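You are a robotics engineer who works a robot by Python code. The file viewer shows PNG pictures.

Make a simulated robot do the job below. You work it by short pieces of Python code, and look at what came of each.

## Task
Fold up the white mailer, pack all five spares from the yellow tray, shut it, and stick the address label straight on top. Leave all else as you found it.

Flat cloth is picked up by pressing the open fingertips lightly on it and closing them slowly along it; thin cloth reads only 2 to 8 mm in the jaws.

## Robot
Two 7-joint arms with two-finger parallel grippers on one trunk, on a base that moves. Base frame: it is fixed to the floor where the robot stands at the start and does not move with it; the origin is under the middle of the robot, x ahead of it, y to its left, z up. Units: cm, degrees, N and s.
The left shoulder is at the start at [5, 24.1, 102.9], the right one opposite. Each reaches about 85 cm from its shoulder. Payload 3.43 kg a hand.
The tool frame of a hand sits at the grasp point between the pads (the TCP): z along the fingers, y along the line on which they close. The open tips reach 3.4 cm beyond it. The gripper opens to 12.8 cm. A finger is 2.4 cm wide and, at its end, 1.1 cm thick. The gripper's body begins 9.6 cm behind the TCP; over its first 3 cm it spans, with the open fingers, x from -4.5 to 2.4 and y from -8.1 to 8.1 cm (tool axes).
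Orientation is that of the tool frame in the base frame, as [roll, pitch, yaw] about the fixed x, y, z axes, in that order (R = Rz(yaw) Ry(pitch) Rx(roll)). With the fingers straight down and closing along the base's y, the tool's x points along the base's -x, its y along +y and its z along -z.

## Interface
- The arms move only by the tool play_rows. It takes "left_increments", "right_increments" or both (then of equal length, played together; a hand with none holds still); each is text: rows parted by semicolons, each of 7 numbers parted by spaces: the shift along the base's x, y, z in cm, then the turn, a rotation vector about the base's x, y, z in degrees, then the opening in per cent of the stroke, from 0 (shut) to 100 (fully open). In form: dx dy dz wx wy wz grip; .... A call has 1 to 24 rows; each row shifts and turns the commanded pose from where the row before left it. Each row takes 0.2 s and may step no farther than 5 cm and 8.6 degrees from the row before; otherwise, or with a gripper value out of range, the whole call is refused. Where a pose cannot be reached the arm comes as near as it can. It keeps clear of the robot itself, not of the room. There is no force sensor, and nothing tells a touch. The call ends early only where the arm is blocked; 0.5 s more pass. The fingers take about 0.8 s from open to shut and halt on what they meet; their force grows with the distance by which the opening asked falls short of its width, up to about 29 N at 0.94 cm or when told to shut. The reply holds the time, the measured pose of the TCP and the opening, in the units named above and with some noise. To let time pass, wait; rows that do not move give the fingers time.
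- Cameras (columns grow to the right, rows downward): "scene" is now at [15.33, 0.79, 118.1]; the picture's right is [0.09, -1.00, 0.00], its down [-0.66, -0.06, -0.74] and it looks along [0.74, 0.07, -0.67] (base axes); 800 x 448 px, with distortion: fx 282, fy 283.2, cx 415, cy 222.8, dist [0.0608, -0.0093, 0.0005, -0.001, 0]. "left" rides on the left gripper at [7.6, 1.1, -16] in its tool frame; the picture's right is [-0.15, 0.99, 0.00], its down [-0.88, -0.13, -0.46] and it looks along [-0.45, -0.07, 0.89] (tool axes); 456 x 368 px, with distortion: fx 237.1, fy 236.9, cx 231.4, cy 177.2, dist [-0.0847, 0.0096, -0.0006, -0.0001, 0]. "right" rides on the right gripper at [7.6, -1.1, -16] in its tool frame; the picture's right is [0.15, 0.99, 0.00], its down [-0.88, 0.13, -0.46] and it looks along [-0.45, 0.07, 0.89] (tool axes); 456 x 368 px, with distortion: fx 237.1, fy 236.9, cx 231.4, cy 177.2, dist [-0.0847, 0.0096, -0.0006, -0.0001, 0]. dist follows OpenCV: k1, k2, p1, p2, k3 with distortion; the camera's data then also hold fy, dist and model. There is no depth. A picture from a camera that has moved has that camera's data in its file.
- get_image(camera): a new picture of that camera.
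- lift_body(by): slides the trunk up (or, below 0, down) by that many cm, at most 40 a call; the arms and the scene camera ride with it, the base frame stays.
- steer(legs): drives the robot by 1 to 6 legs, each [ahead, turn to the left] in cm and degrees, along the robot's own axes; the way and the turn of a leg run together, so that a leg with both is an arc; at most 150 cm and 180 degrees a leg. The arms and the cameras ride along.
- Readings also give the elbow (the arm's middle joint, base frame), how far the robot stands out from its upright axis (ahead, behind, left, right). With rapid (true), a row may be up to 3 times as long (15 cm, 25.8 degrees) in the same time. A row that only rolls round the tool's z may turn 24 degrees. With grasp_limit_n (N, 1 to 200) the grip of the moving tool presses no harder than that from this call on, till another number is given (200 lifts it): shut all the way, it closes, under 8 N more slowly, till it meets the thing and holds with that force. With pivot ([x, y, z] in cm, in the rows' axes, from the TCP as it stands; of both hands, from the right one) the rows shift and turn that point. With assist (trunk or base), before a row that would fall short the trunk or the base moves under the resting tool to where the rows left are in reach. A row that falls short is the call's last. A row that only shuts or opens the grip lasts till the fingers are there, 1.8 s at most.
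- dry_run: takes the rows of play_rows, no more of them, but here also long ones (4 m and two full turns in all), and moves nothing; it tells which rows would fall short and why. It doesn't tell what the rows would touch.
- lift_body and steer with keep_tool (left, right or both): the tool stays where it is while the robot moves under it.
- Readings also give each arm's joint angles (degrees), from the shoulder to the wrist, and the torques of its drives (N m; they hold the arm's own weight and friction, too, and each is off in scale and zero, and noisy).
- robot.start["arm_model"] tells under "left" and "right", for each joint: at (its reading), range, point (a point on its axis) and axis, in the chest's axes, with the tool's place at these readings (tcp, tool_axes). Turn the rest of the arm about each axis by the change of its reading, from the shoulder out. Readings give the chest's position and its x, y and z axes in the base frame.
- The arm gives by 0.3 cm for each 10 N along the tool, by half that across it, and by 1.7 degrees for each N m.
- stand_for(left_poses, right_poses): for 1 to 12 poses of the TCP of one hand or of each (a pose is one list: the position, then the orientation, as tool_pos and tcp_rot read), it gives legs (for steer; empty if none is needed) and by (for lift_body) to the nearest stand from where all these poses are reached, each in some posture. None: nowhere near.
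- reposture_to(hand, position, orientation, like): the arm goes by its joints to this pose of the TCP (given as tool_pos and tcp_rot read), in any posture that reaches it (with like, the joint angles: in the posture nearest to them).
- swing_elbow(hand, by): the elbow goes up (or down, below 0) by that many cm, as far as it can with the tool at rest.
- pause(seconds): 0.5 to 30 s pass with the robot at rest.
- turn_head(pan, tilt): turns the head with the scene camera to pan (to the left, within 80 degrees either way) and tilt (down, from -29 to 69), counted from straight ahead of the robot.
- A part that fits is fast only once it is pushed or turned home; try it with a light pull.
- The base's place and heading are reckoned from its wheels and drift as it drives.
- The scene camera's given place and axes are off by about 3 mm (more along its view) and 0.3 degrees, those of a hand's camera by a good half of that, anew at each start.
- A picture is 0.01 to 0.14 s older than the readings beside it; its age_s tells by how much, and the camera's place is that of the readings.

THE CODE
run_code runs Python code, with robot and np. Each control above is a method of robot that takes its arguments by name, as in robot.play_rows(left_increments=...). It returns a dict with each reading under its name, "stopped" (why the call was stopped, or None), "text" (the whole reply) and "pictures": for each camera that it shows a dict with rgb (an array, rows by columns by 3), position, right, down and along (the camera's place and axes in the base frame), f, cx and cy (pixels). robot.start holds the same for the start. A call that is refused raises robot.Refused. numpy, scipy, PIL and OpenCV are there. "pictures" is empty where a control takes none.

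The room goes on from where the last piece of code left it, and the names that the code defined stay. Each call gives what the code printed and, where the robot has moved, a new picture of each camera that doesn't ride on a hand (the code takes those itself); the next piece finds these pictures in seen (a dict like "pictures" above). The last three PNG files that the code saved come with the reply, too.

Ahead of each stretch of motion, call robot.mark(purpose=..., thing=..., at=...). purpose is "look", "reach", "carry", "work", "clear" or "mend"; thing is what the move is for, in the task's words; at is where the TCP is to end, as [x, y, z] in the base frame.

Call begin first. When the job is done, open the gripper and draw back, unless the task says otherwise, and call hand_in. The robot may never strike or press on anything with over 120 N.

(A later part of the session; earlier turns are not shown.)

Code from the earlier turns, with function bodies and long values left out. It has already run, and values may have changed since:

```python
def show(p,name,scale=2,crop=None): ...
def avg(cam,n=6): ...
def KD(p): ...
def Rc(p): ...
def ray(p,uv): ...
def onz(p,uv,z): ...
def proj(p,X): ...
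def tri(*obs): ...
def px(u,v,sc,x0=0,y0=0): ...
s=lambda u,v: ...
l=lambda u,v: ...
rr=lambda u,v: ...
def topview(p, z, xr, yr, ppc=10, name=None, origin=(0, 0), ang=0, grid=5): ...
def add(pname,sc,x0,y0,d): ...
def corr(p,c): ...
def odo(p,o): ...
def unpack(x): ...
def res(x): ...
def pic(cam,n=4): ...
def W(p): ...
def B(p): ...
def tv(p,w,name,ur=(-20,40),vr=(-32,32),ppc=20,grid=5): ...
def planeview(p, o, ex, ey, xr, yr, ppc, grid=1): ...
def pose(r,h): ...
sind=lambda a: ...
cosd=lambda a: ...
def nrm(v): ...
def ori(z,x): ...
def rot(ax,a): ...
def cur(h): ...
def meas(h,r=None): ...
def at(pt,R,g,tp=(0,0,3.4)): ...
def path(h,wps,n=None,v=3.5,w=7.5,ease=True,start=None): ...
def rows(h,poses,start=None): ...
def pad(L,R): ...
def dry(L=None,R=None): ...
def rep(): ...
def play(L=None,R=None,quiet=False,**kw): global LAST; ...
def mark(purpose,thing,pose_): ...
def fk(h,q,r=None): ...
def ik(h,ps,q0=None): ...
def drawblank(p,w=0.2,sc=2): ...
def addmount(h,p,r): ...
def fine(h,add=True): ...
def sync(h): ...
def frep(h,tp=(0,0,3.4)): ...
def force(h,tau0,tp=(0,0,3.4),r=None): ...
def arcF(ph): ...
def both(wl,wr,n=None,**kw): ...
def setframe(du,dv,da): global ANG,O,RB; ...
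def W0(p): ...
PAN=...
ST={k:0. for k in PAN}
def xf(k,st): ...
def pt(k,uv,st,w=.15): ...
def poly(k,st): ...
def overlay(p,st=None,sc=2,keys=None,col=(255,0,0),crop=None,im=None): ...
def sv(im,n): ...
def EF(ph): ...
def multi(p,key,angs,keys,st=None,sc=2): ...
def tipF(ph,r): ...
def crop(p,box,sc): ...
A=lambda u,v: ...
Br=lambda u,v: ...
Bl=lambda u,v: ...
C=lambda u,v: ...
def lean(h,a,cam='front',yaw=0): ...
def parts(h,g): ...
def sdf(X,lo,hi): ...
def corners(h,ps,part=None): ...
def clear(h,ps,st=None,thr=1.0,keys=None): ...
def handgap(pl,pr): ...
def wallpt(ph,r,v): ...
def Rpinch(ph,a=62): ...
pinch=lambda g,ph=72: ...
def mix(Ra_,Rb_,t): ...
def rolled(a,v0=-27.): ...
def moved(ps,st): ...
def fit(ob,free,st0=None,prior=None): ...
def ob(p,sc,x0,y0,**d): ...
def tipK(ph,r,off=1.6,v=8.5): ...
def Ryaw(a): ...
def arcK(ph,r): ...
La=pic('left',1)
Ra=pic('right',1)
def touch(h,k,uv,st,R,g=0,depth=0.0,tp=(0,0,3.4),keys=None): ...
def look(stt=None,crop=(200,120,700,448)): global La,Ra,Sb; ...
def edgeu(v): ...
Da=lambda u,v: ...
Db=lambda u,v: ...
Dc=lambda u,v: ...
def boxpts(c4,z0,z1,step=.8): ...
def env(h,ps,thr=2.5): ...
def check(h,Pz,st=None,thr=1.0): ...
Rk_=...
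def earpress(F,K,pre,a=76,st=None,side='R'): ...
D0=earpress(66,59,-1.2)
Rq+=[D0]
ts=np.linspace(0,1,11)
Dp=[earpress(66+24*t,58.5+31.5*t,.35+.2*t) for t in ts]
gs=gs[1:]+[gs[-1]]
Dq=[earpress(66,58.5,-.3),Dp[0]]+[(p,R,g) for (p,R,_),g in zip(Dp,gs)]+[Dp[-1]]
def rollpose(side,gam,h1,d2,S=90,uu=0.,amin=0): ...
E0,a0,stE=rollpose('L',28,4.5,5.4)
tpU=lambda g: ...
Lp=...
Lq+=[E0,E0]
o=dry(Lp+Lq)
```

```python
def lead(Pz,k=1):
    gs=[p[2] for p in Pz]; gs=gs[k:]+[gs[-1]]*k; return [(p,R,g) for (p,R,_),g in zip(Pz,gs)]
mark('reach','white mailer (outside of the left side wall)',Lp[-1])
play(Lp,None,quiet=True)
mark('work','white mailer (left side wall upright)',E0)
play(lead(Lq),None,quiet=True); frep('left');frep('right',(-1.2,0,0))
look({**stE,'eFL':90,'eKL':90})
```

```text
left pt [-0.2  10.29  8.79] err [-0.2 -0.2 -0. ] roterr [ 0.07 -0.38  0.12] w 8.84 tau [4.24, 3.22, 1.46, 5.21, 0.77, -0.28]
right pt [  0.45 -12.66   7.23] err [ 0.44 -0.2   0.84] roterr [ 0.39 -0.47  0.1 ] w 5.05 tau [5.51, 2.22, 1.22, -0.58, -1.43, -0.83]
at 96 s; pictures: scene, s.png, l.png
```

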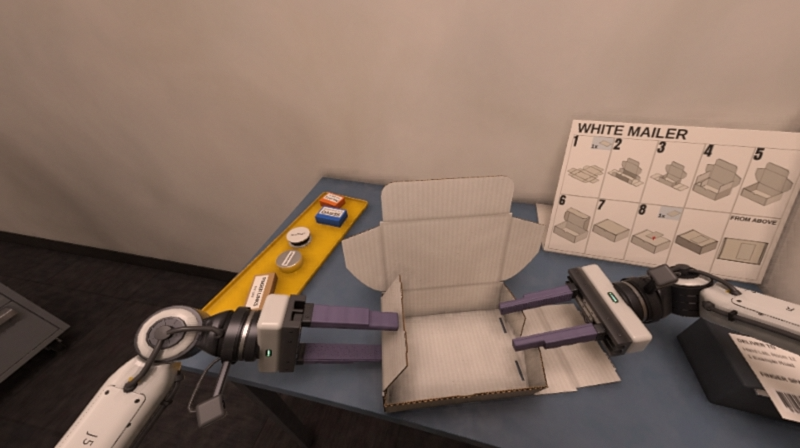

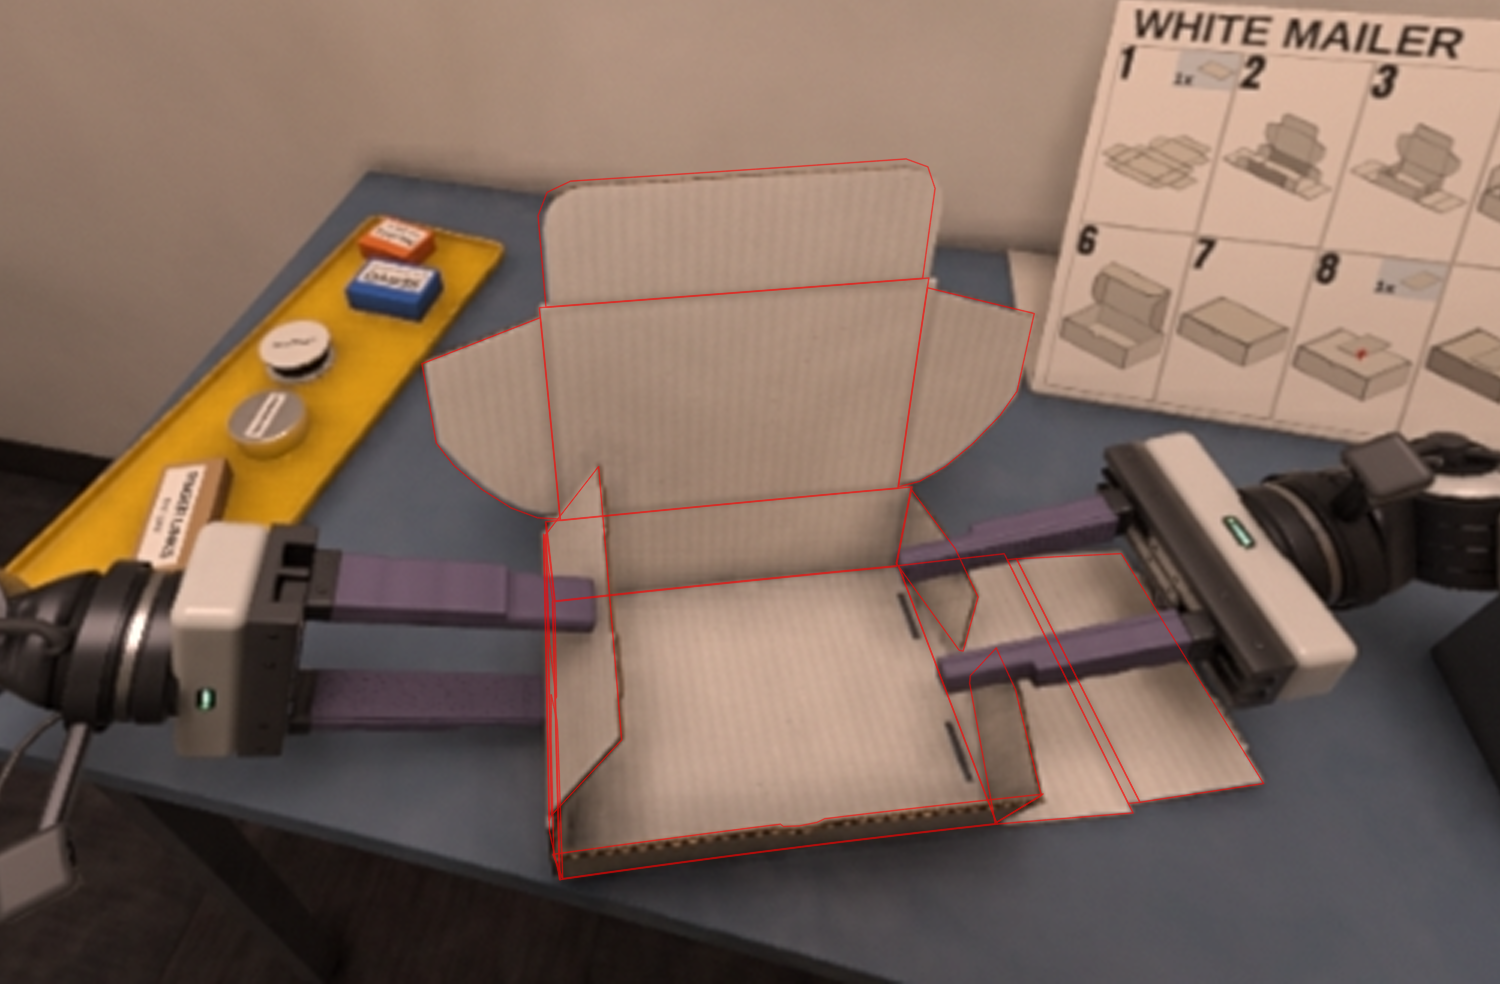

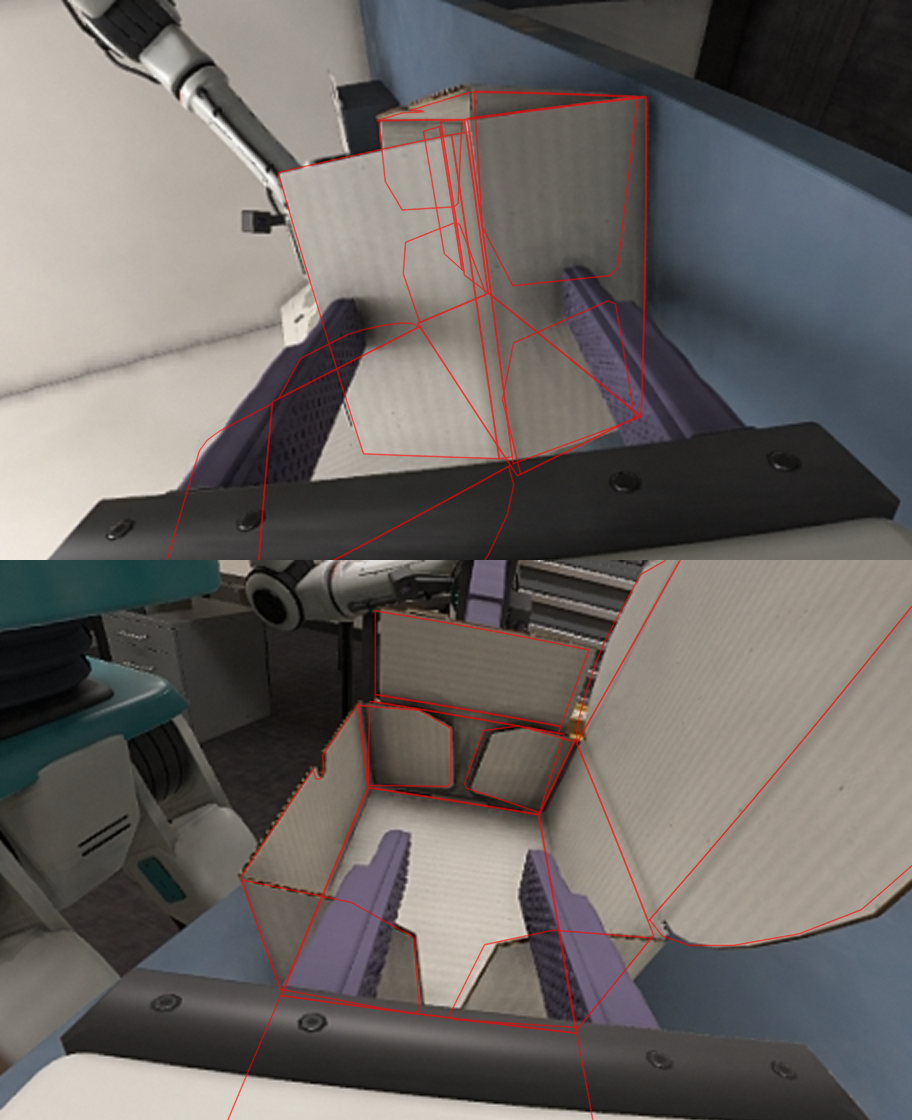

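```python
p,R,g=cur('right'); print(p,g)
Rp=[(p+[-.1,0,-.2],R,4.4),(p+[-.2,0,-.45],R,3.8),(p+[-.3,0,-.62],R,3.3),(p+[-.3,0,-.7],R,3.3)]
mark('work','white mailer (hold the front and back walls upright)',Rp[-1])
play(None,Rp,quiet=True); frep('right',(-1.2,0,0))
look({**stE,'eFL':90,'eKL':90,'F':88,'K':88})
```

```text
[ -0.   -12.17   7.56] 5.176043796743703
right pt [  0.2  -12.66   6.59] err [ 0.49 -0.2   0.89] roterr [ 0.19 -0.13  0.04] w 3.11 tau [5.09, 1.97, 0.89, -0.66, -1.61, -0.47]
at 97 s; pictures: scene, s.png, l.png
```

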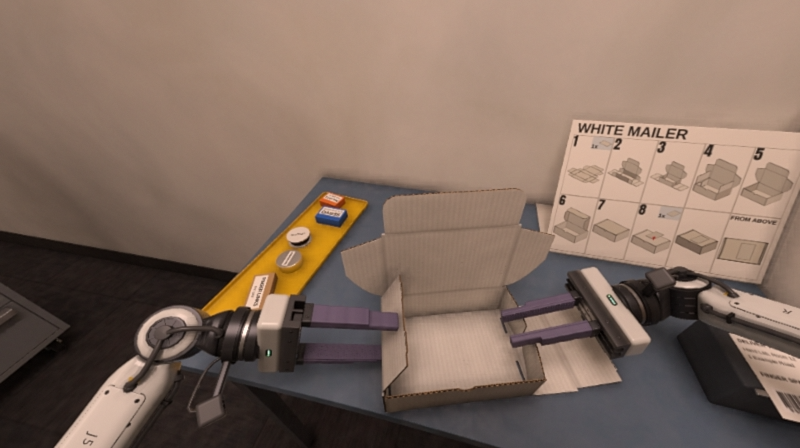

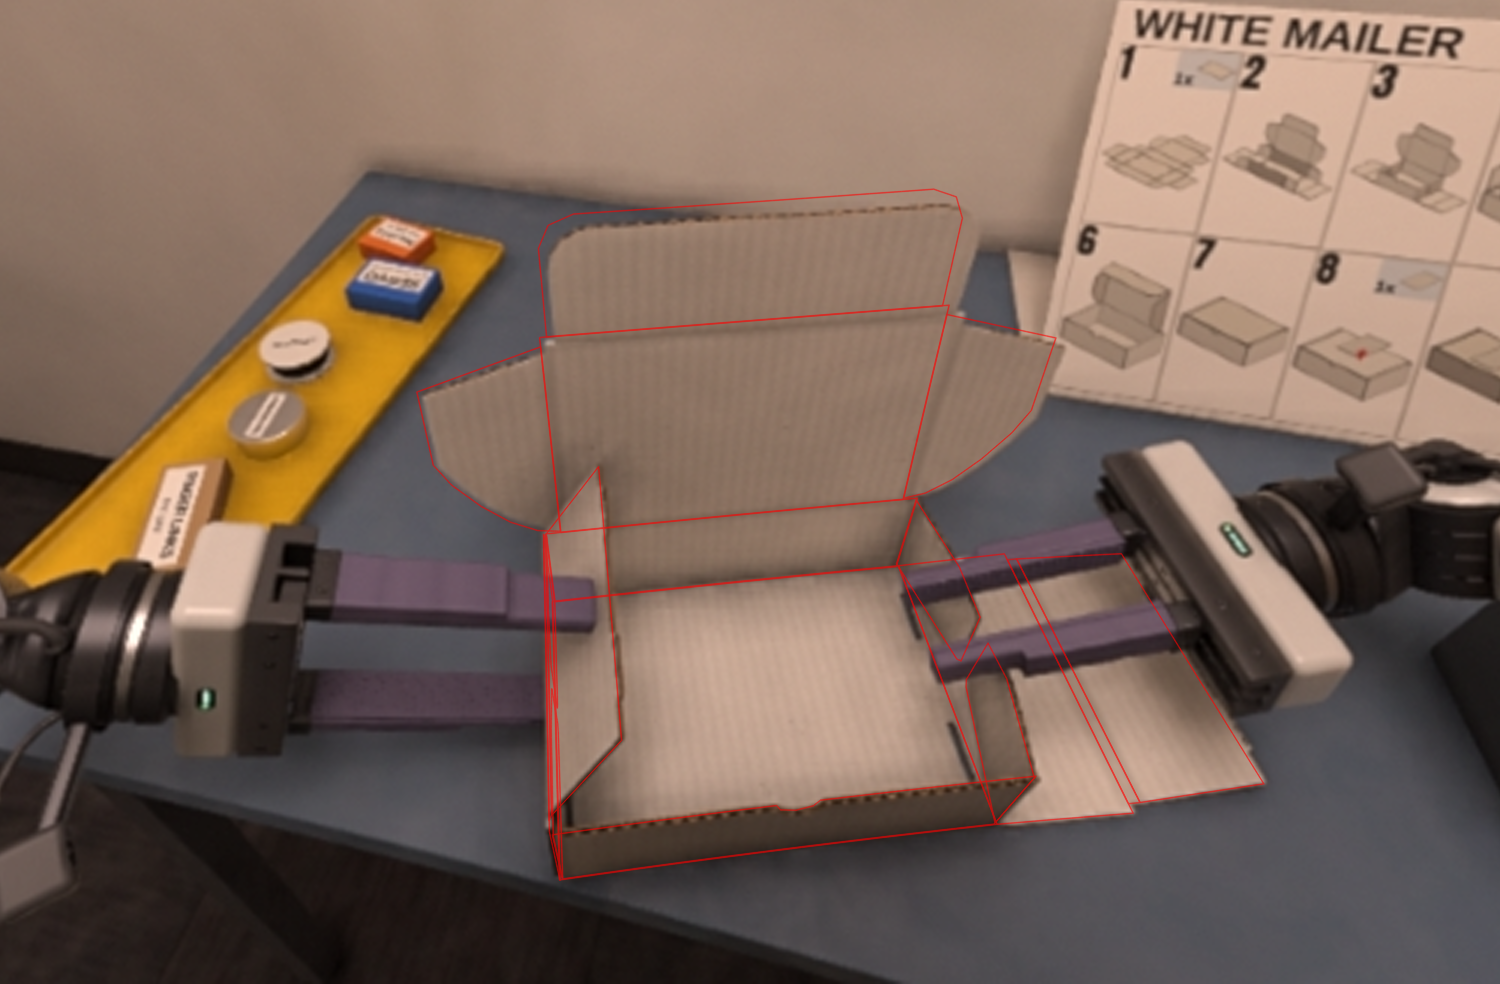

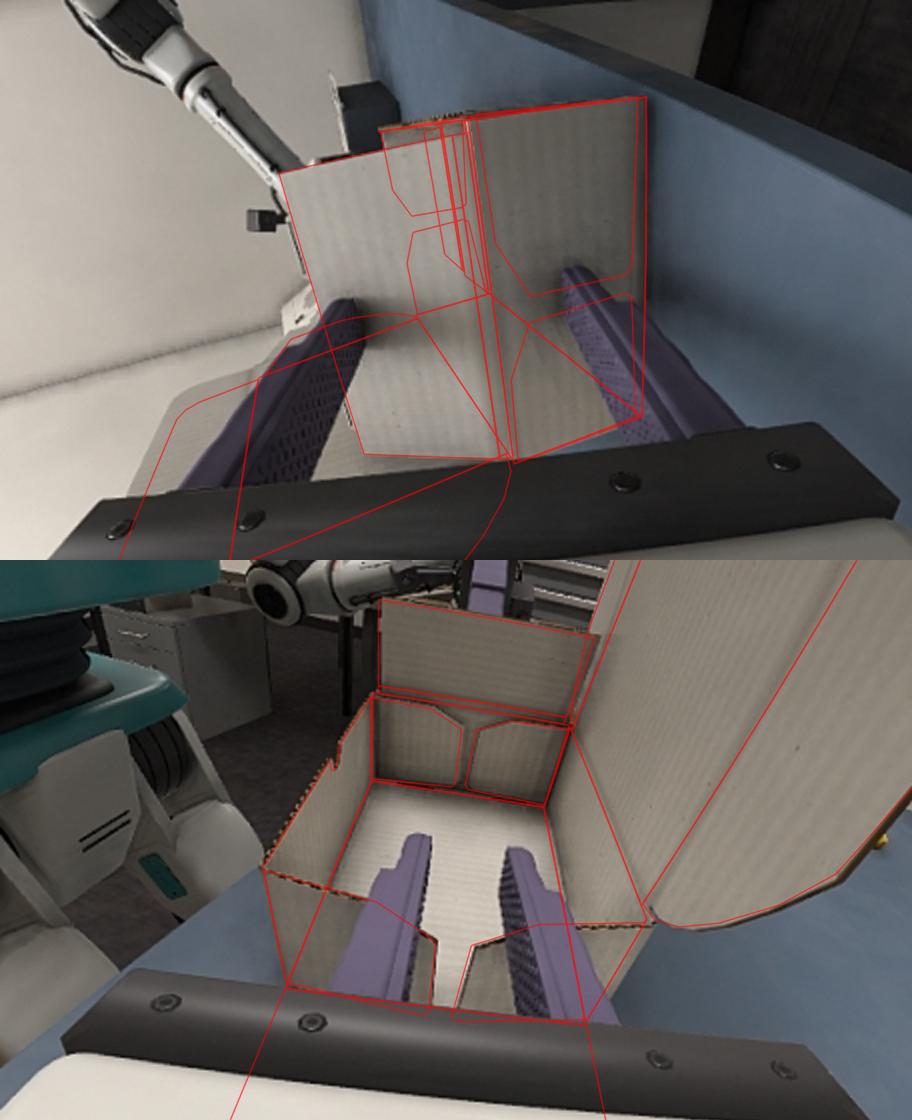

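```python
ST.update(F=88,K=88,lid=-1,eFL=90,eKL=90)
seq=((35,4.5,5.4),(46,4.5,5.5),(58,4.4,5.5),(70,4.3,5.5),(82,4.15,5.55),(94,3.95,5.6),(106,3.7,5.6),(118,3.4,5.6),(130,3.1,5.6),(142,2.8,5.6),(153,2.5,5.6))
Ep=[rollpose('L',*q)[0] for q in seq]; print([round(rollpose('L',*q)[1]) for q in seq],[round(p[2],1) for p in Ep])
Ep=[(p+[0.1,.1,0],R,g) for p,R,g in Ep]
Ep=lead(Ep+[Ep[-1]])
o=dry(Ep); assert 'every row' in o['text']
mark('work','white mailer (roll the left inner wall over)',Ep[-1])
r_=play(Ep,None,quiet=True); frep('left');frep('right',(-1.2,0,0)); print(r_['text'])
stE=rollpose('L',*seq[-1])[2]
look(stE)
```

```text
[68, 60, 53, 45, 38, 31, 24, 18, 12, 7, 3] [np.float64(8.6), np.float64(8.5), np.float64(8.3), np.float64(7.9), np.float64(7.6), np.float64(7.1), np.float64(6.6), np.float64(5.9), np.float64(5.1), np.float64(4.2), np.float64(3.3)]
every row is in reach
left pt [-0.06  9.95  2.57] err [-0.16 -0.32 -0.14] roterr [-0.01 -0.37 -0.14] w 3.34 tau [9.0, 0.2, 4.71, 2.29, 0.06, 0.36]
right pt [  0.14 -12.61   6.57] err [ 0.44 -0.15  0.87] roterr [ 0.24 -0.06  0.1 ] w 3.12 tau [5.85, 3.77, 0.79, -0.63, -1.75, -0.76]
t: 99.7
left_tool_pos: [41.86, 25.13, 83.96]
left_tcp_rot: [-177.1, 0.3, -141.5]
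left_width: 3.34
left_joint angles: [51.7, 23.6, -63.0, 115.3, -119.6, 108.6, -90.8]
left_joint torques: [9.0, 0.2, 4.71, 2.29, 0.06, 0.36, 0.13]
left_elbow: [21.85, 46.83, 97.61]
right_tool_pos: [55.9, 7.63, 85.72]
right_tcp_rot: [177.7, -76.4, 131.1]
right_width: 3.12
right_joint angles: [63.7, 55.4, -95.5, 80.0, -15.8, 69.2, -116.8]
right_joint torques: [5.85, 3.77, 0.79, -0.63, -1.75, -0.76, -0.02]
right_elbow: [53.74, -30.49, 105.9]
left joints allow a turn about the tool's z of: [90.0, -260.0]
trunk travel left (down, up): [-32.1, 8.0]
robot x, y, heading: [12.21, 3.11, 26.8]
stands out: [51.1, 28.0, 41.5, 54.5]
chest position: [12.1, 2.85, 114.94]
chest axes: [[0.8928, 0.4504, 0.0008], [-0.4504, 0.8928, -0.0002], [-0.0008, -0.0002, 1.0]]
head pan, tilt: [5.4, 41.9]
at 100 s; pictures: scene, s.png, l.png
```

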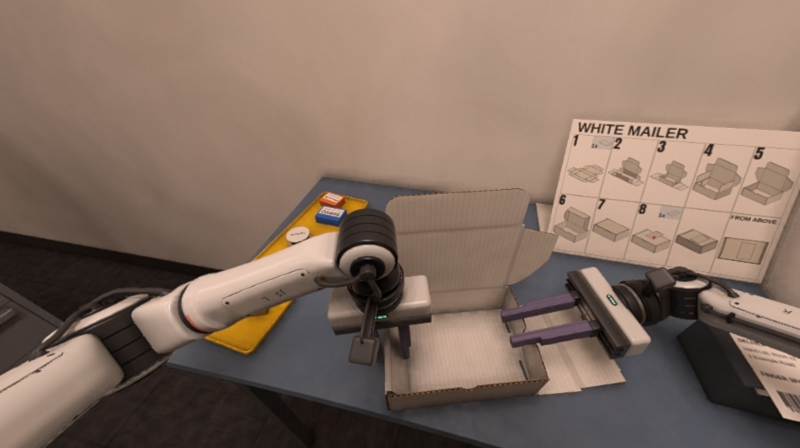

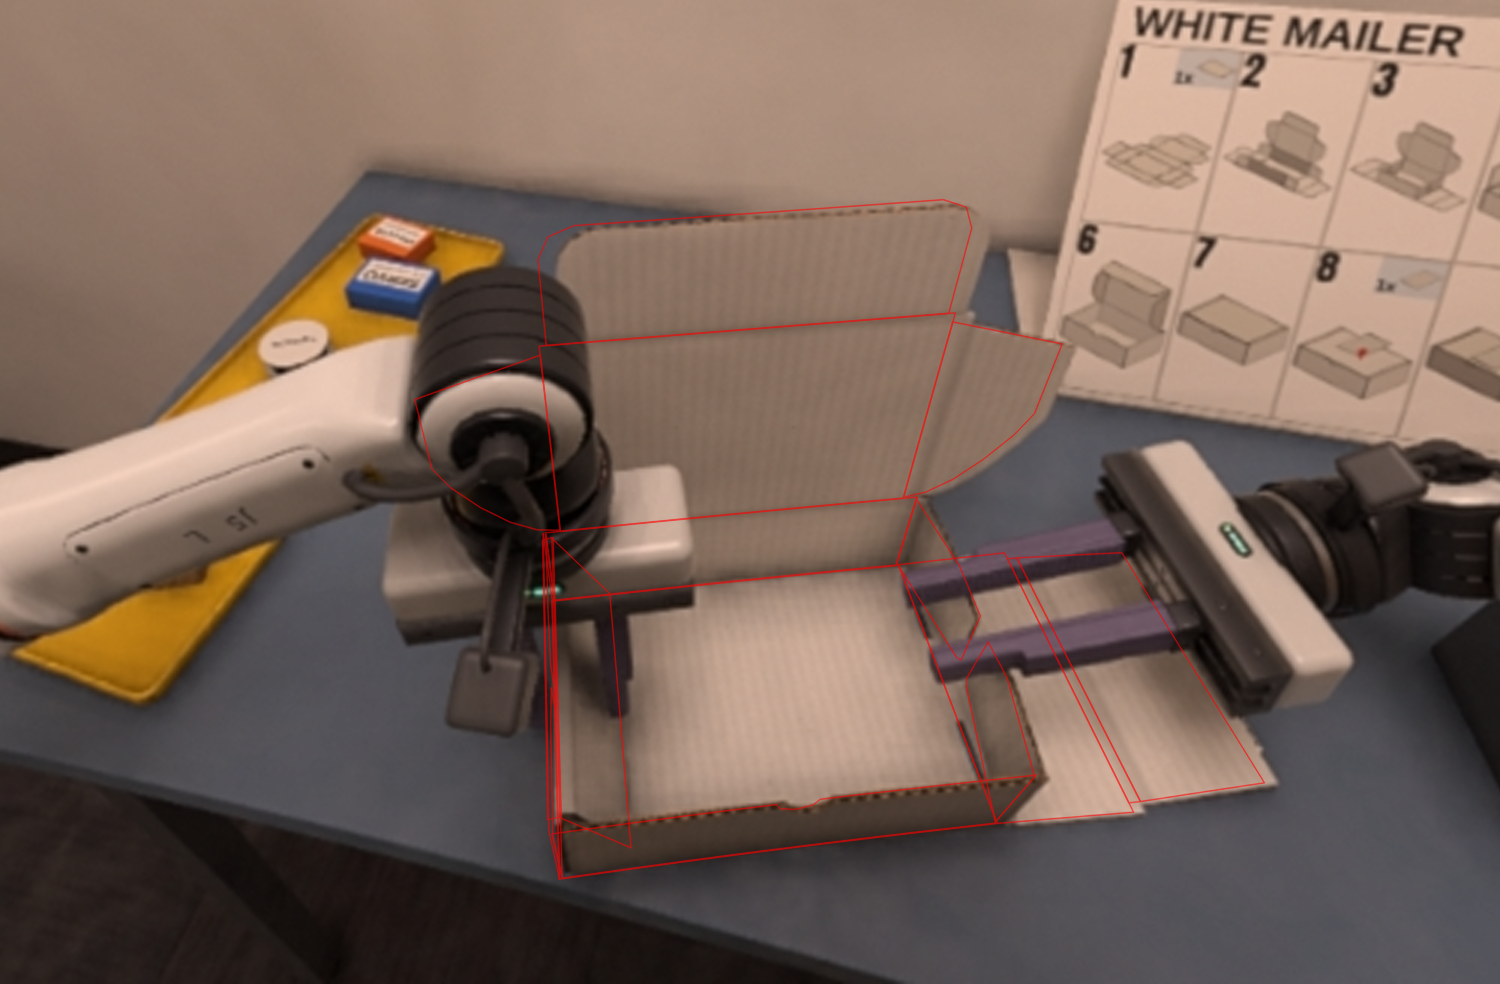

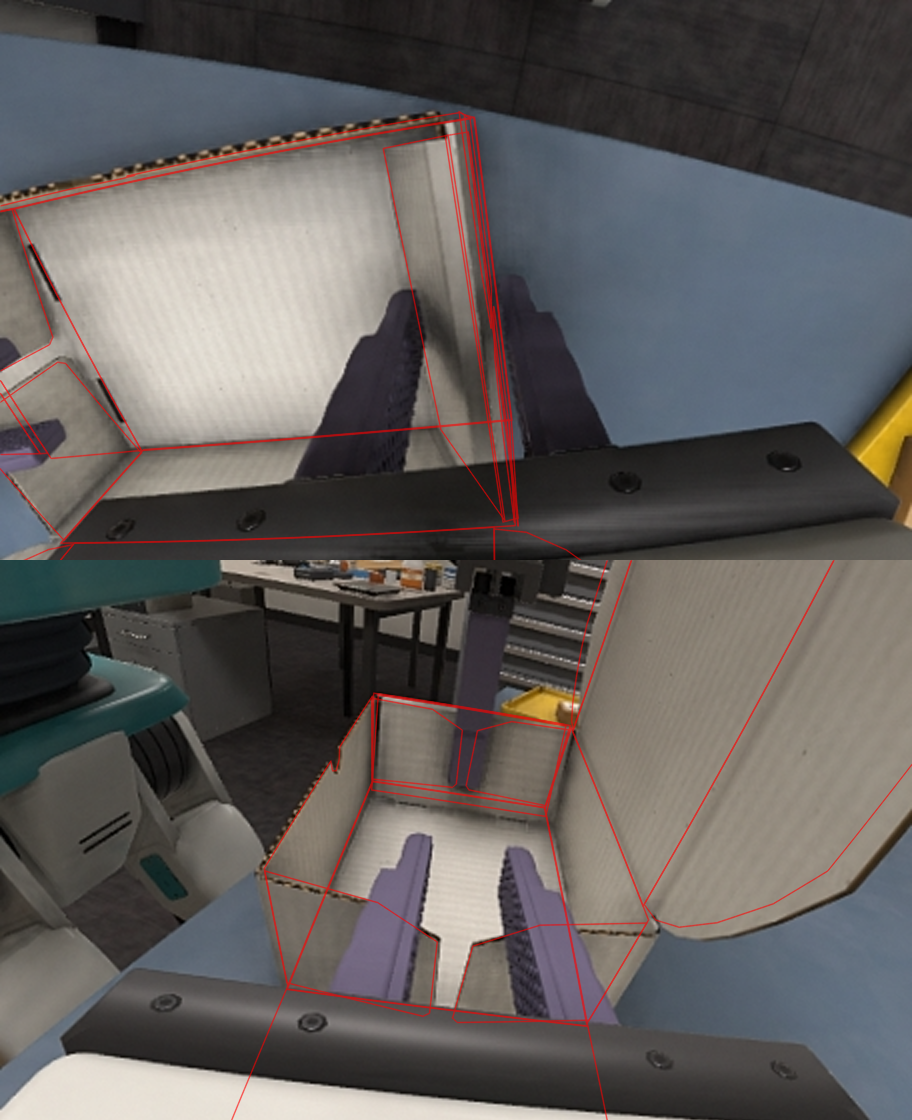

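```python
setframe(0,-.35,0)
p,R,g=cur('left'); tip=p+R[:,2]*3.4; print(tip,g)
Rv=lean('left',1.5,'front')
Ep=[at((0.1,11.85+.3-g_/2,w),mix(R,Rv,t_),gc) for g_,gc,w,t_ in((2.9,2.3,2.5,.3),(2.2,1.6,2.25,.6),(1.5,1.0,2.05,.9),(1.0,0,1.9,1),(.8,0,1.9,1),(.8,0,1.9,1))]
mark('work','white mailer (press the left inner wall against the ears)',Ep[-1])
r_=play(Ep,None,quiet=True,grasp_limit_n=16); frep('left');frep('right',(-1.2,0,0)); print([l for l in r_['text'].split('\n') if ':' not in l or not l.startswith(('left','right','chest','robot','head','stands','trunk'))])
ST.update(SL=90,PL=90,IL=90)
look()
sv(np.hstack([crop(La,(170,40,300,250),5),crop(Ra,(170,50,300,260),5)]),'z.png')
```

```text
[ 0.1  10.62  2.7 ] 3.3272139384576493
left pt [-0.   11.04  2.35] err [-0.1  -0.71  0.45] roterr [-1.31 -0.38 -0.65] w 2.4 tau [5.78, 3.88, 0.09, -0.81, 0.06, 2.36]
right pt [  0.04 -12.23   6.54] err [ 0.33 -0.12  0.84] roterr [ 0.29 -0.26  0.24] w 3.2 tau [5.84, 3.5, 1.01, -1.18, -1.45, -0.57]
['t: 101.1']
at 101 s; pictures: scene, s.png, l.png, z.png
```

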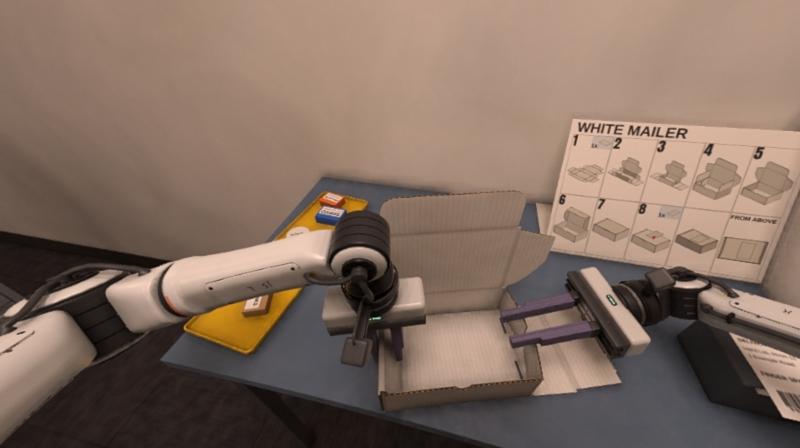

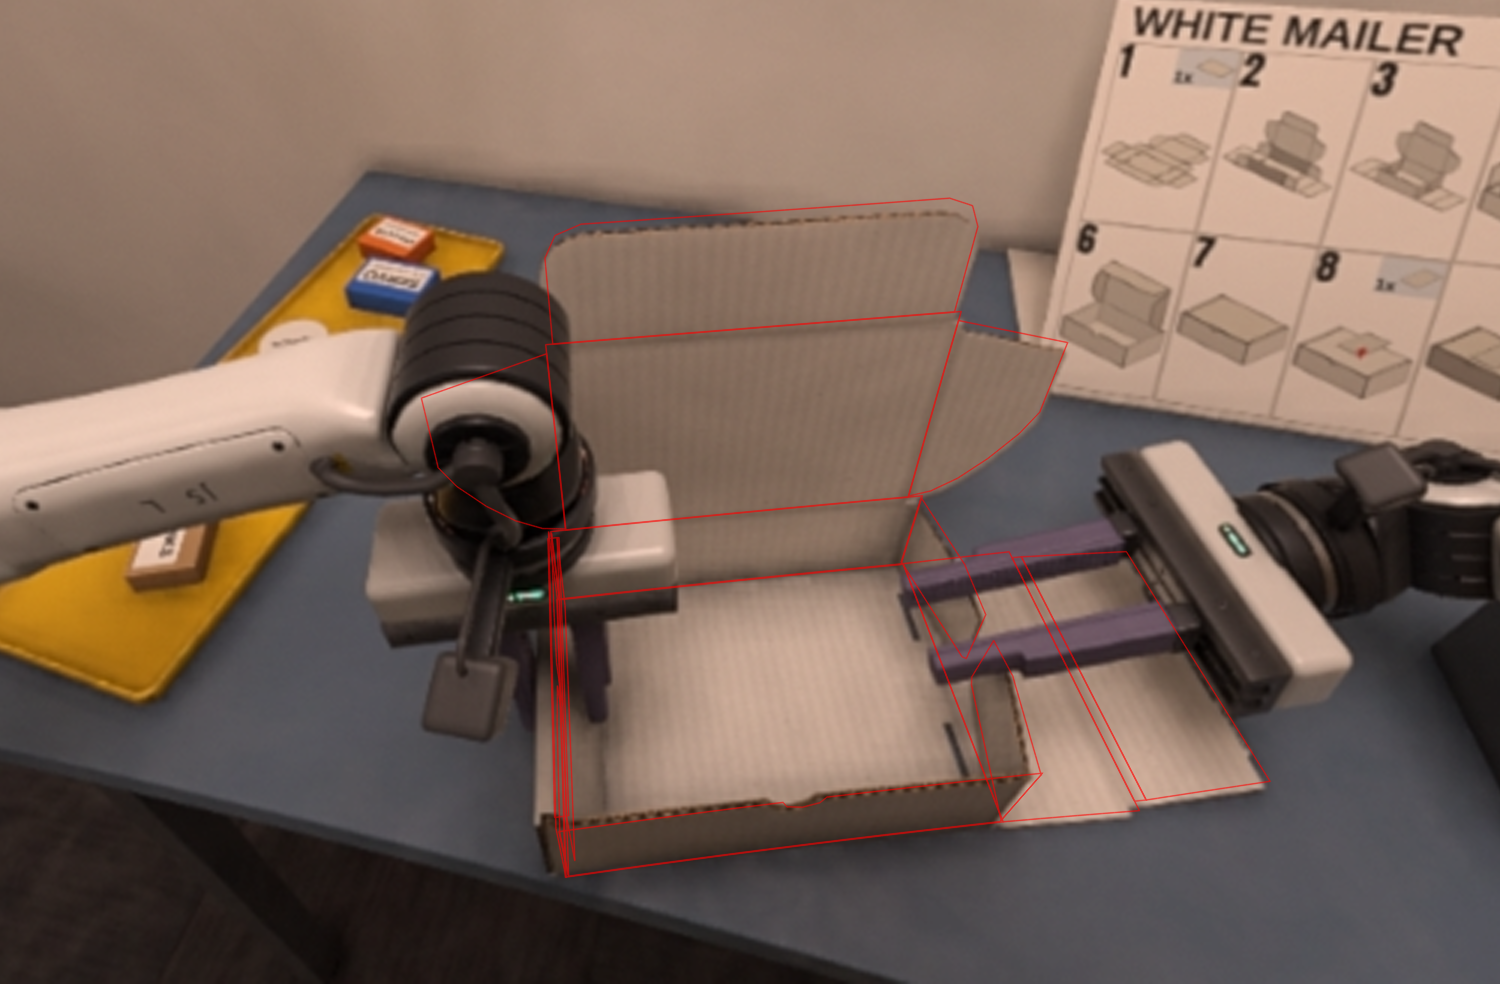

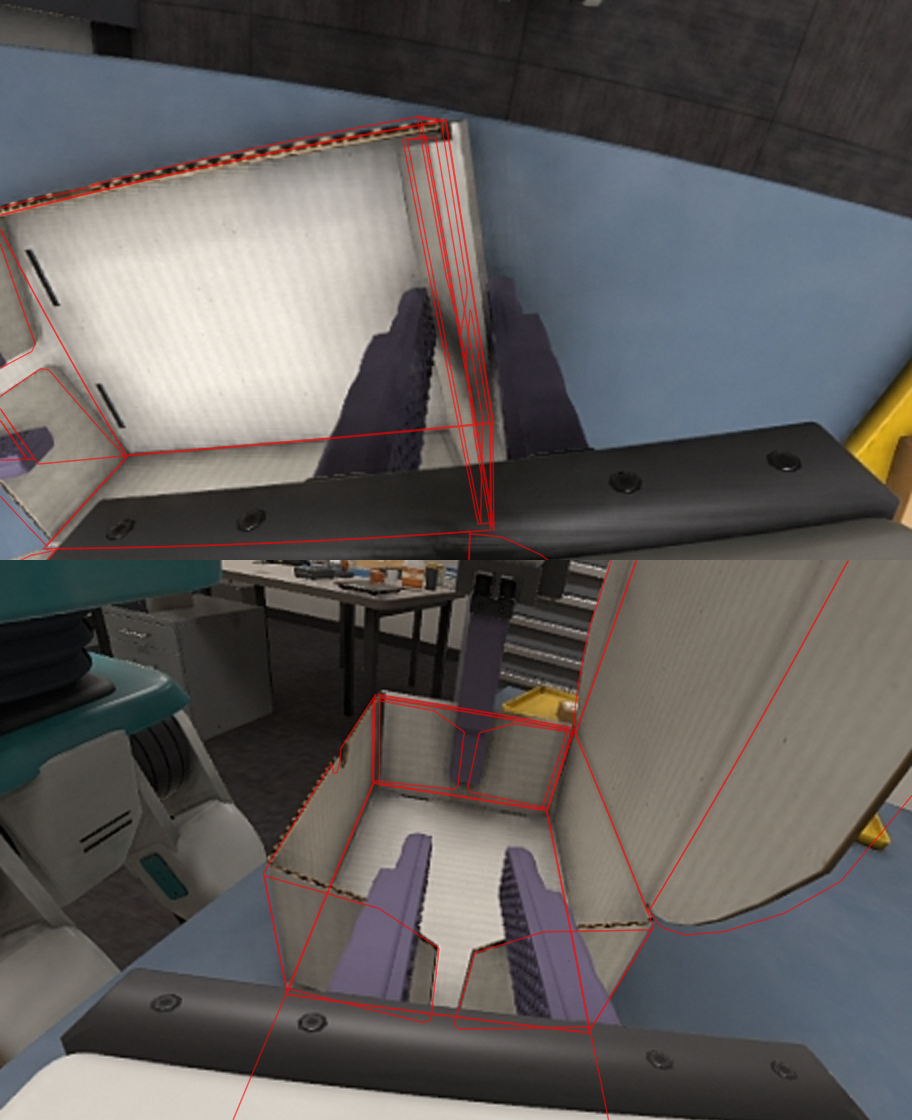

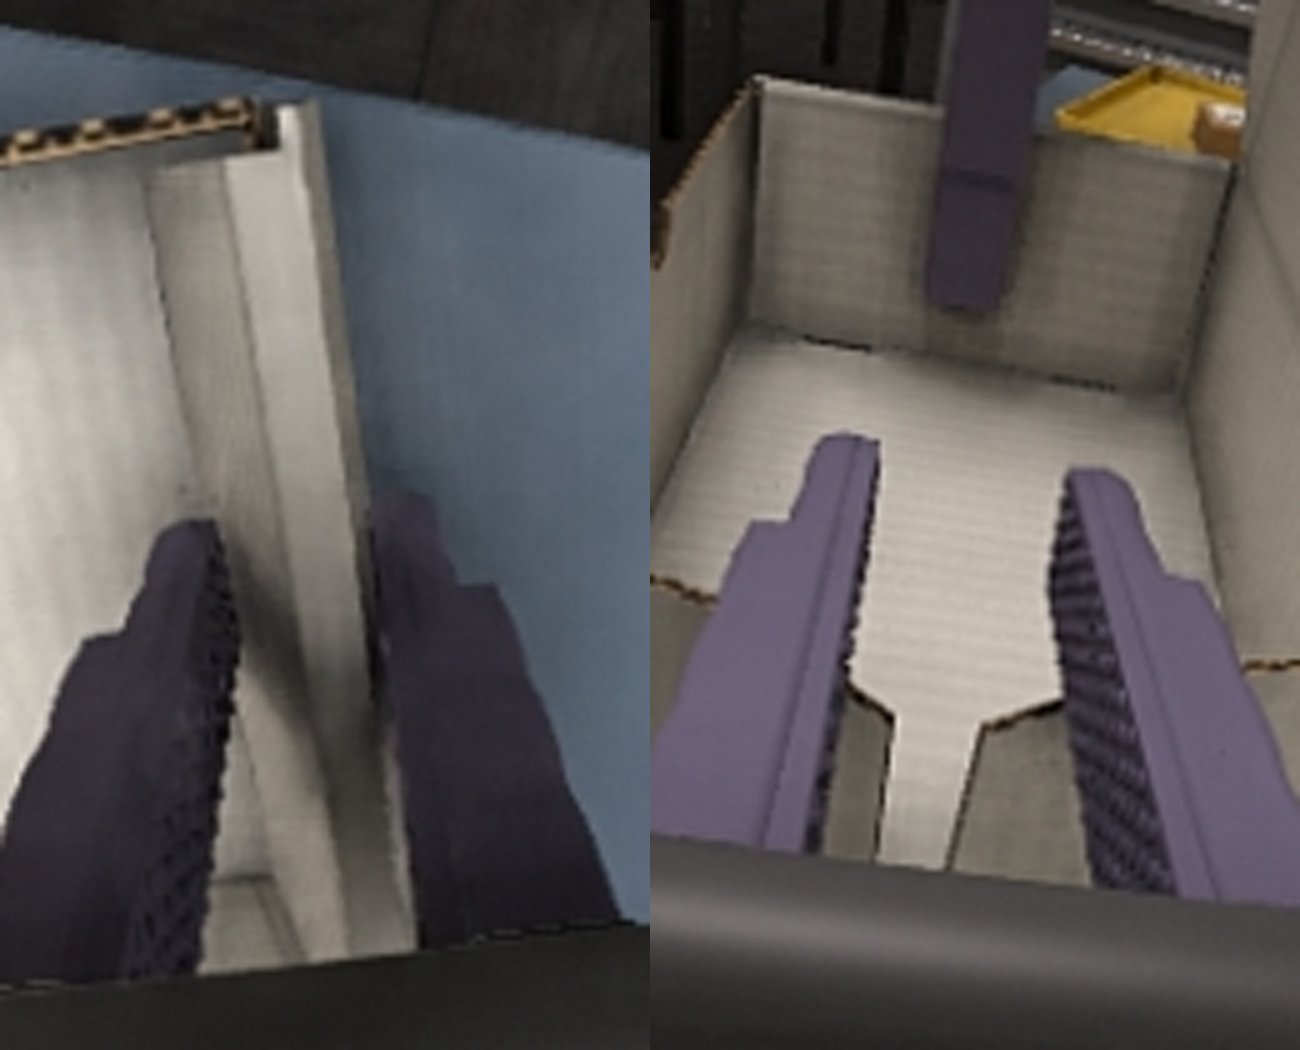

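```python
p,R,g=cur('left'); tip=p+R[:,2]*3.4
Ep=[at(tip+[0,-.15,dz],lean('left',a_,'front'),0) for dz,a_ in((.3,2),(.6,3),(.75,4),(.75,4),(.75,4))]
mark('work','white mailer (press the left inner wall against the ears)',Ep[-1])
r_=play(Ep,None,quiet=True,grasp_limit_n=200); frep('left');frep('right',(-1.2,0,0))
def extra(r_): print([l for l in r_['text'].split('\n') if not l.startswith(('left','right','chest','robot','head','stands','trunk'))],[k for k in r_ if k not in robot.start])
extra(r_)
look()
sv(np.hstack([crop(La,(170,40,300,250),5),crop(Ra,(170,50,300,260),5)]),'z.png')
```

```text
left pt [ 0.01 11.44  2.48] err [-0.09 -0.16 -0.17] roterr [ 0.04 -0.23 -0.58] w 1.55 tau [9.98, -1.14, 5.87, 1.33, -0.4, -0.76]
right pt [  0.06 -12.28   6.49] err [ 0.35 -0.17  0.79] roterr [ 0.2  -0.26  0.19] w 3.13 tau [6.06, 2.69, 1.7, -0.62, -1.11, -0.55]
['t: 102.7'] ["left joints allow a turn about the tool's z of"]
at 103 s; pictures: scene, s.png, l.png, z.png
```

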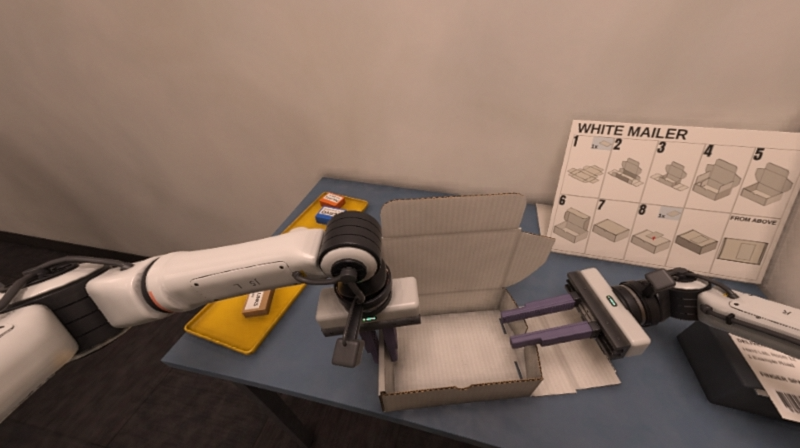

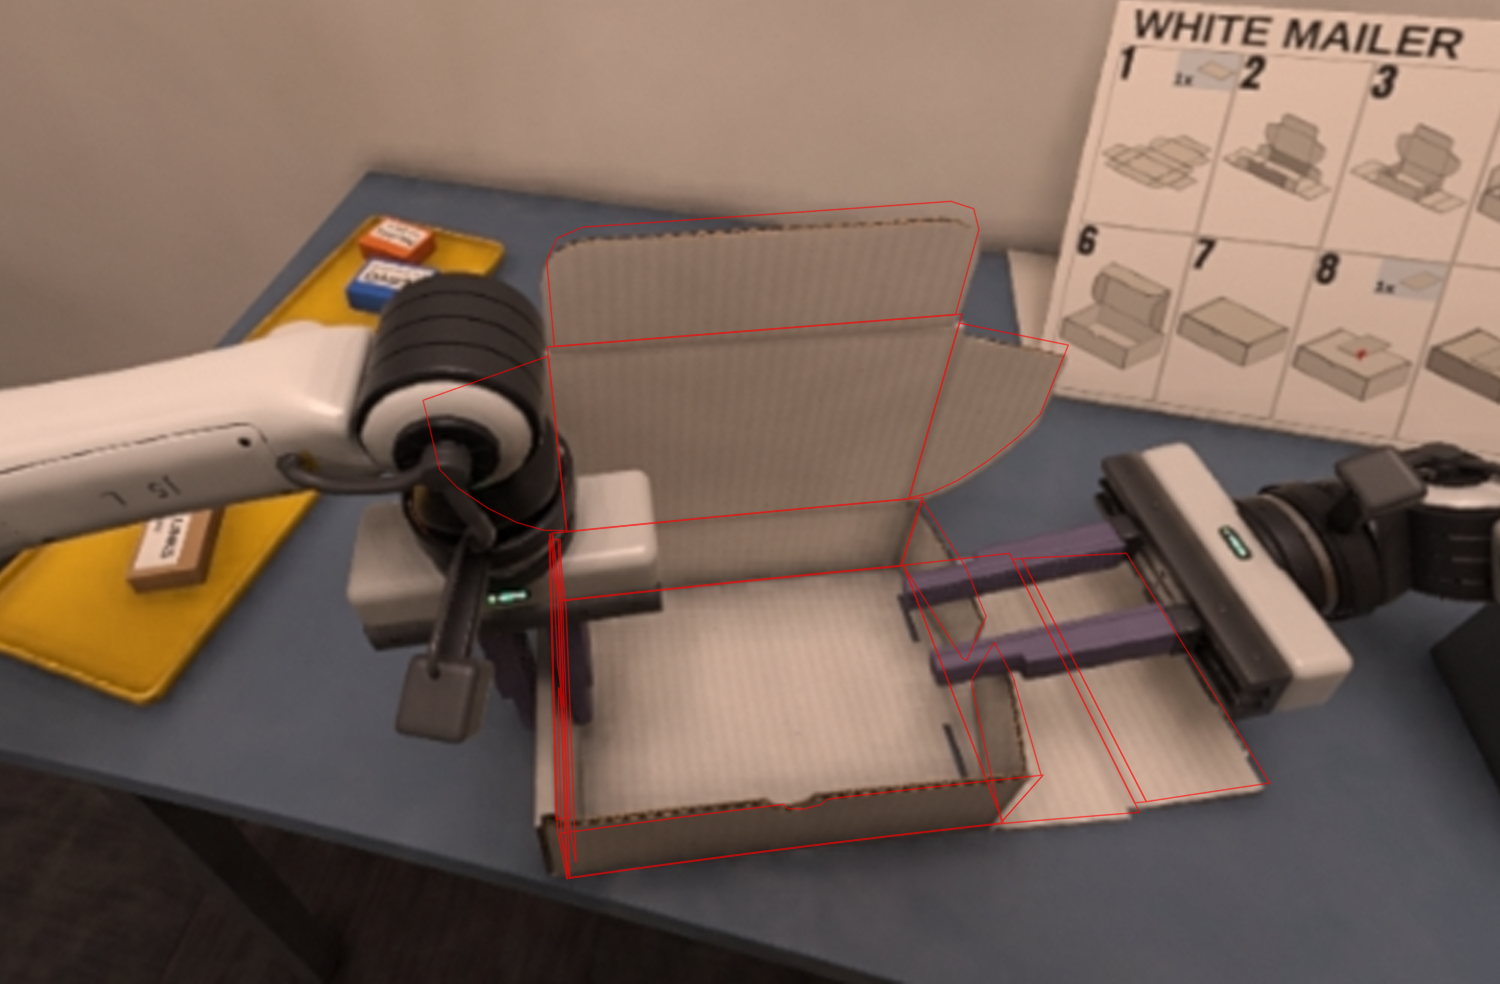

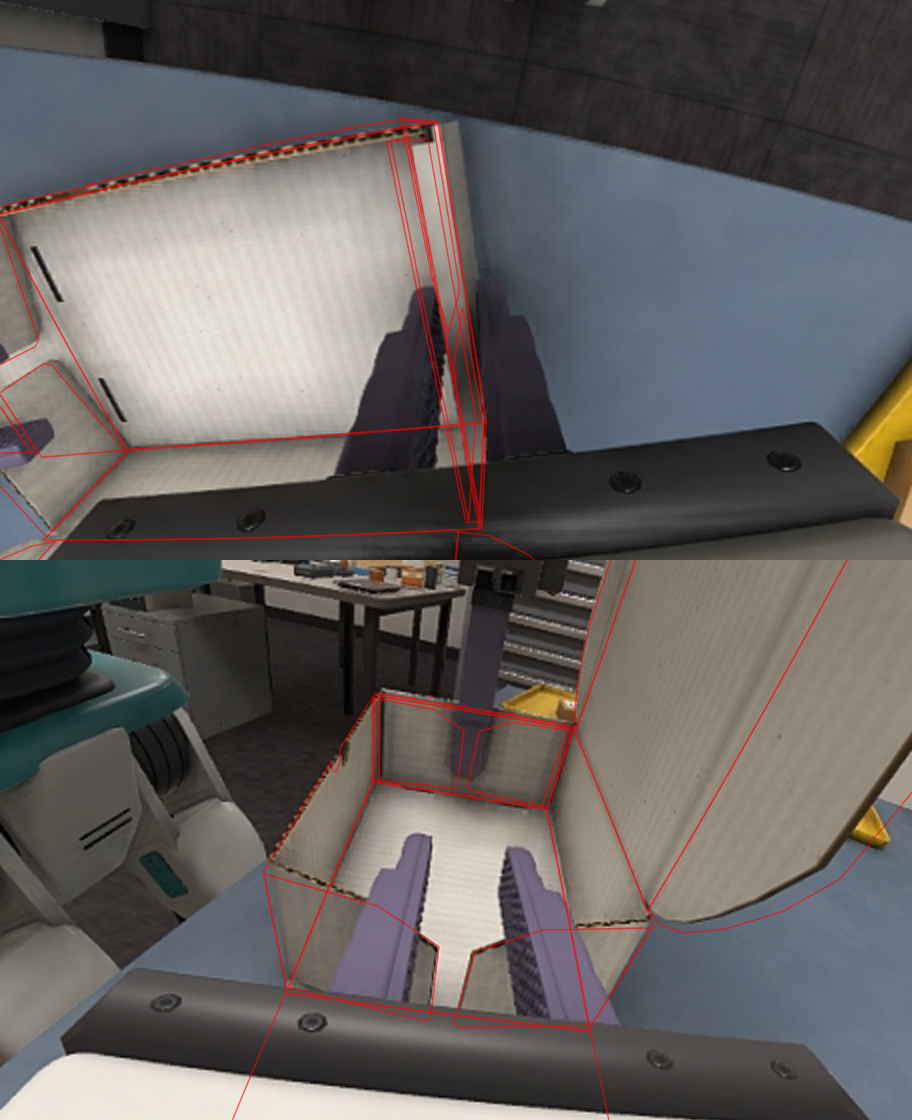

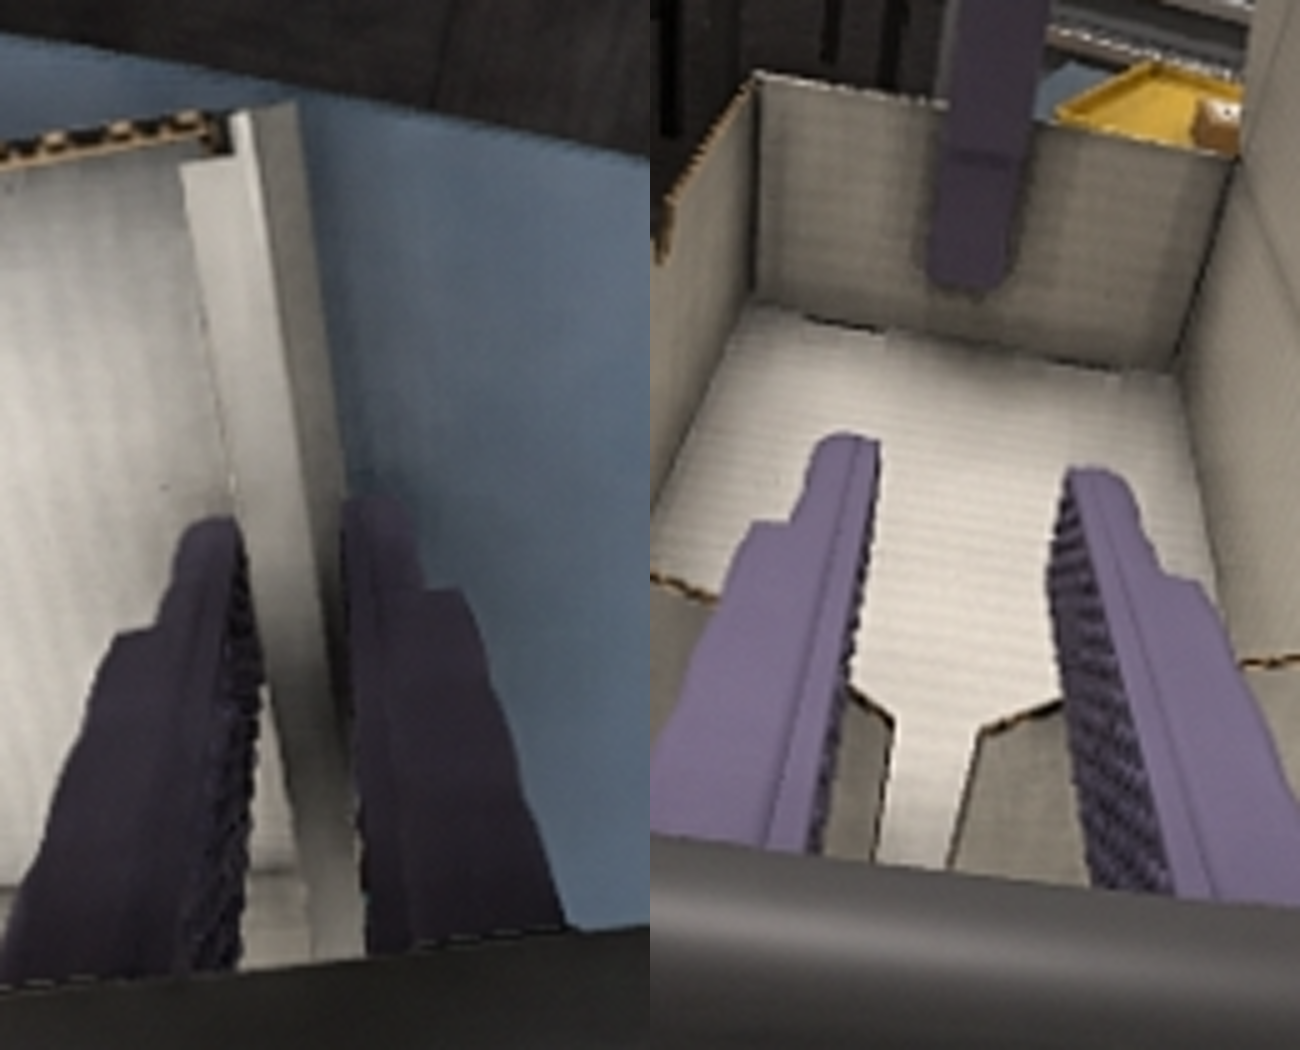

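```python
R0v=lean('left',0,'front')
Ep=[at((0.1,11.6,2.6),lean('left',3,'front'),2.6),at((0.1,11.6,2.5),lean('left',2,'front'),2.6),at((0.1,11.55,1.6),lean('left',1,'front'),2.6),at((0.1,11.55,.85),R0v,2.6),at((0.1,11.6,.8),R0v,0),at((0.1,11.7,.8),R0v,0),at((0.1,11.85,.8),R0v,0),at((0.1,11.95,.8),R0v,0),at((0.1,11.95,.8),R0v,0)]
mark('work','white mailer (press the left inner wall against the ears)',Ep[-1])
r_=play(Ep,None,quiet=True); frep('left');frep('right',(-1.2,0,0));extra(r_)
look()
sv(np.hstack([crop(La,(170,40,300,250),5),crop(Ra,(170,50,300,260),5)]),'z.png')
```

```text
left pt [-0.17 11.41  0.72] err [-0.27 -0.54 -0.08] roterr [ 0.02 -0.36 -0.41] w 0.86 tau [9.71, 1.55, 4.63, 1.64, 0.09, 0.8]
right pt [  0.12 -12.33   6.49] err [ 0.42 -0.22  0.79] roterr [ 0.22 -0.06  0.16] w 3.13 tau [6.19, 2.65, 1.18, -0.84, -1.5, -0.64]
['t: 105.4'] ["left joints allow a turn about the tool's z of"]
at 105 s; pictures: scene, s.png, l.png, z.png
```

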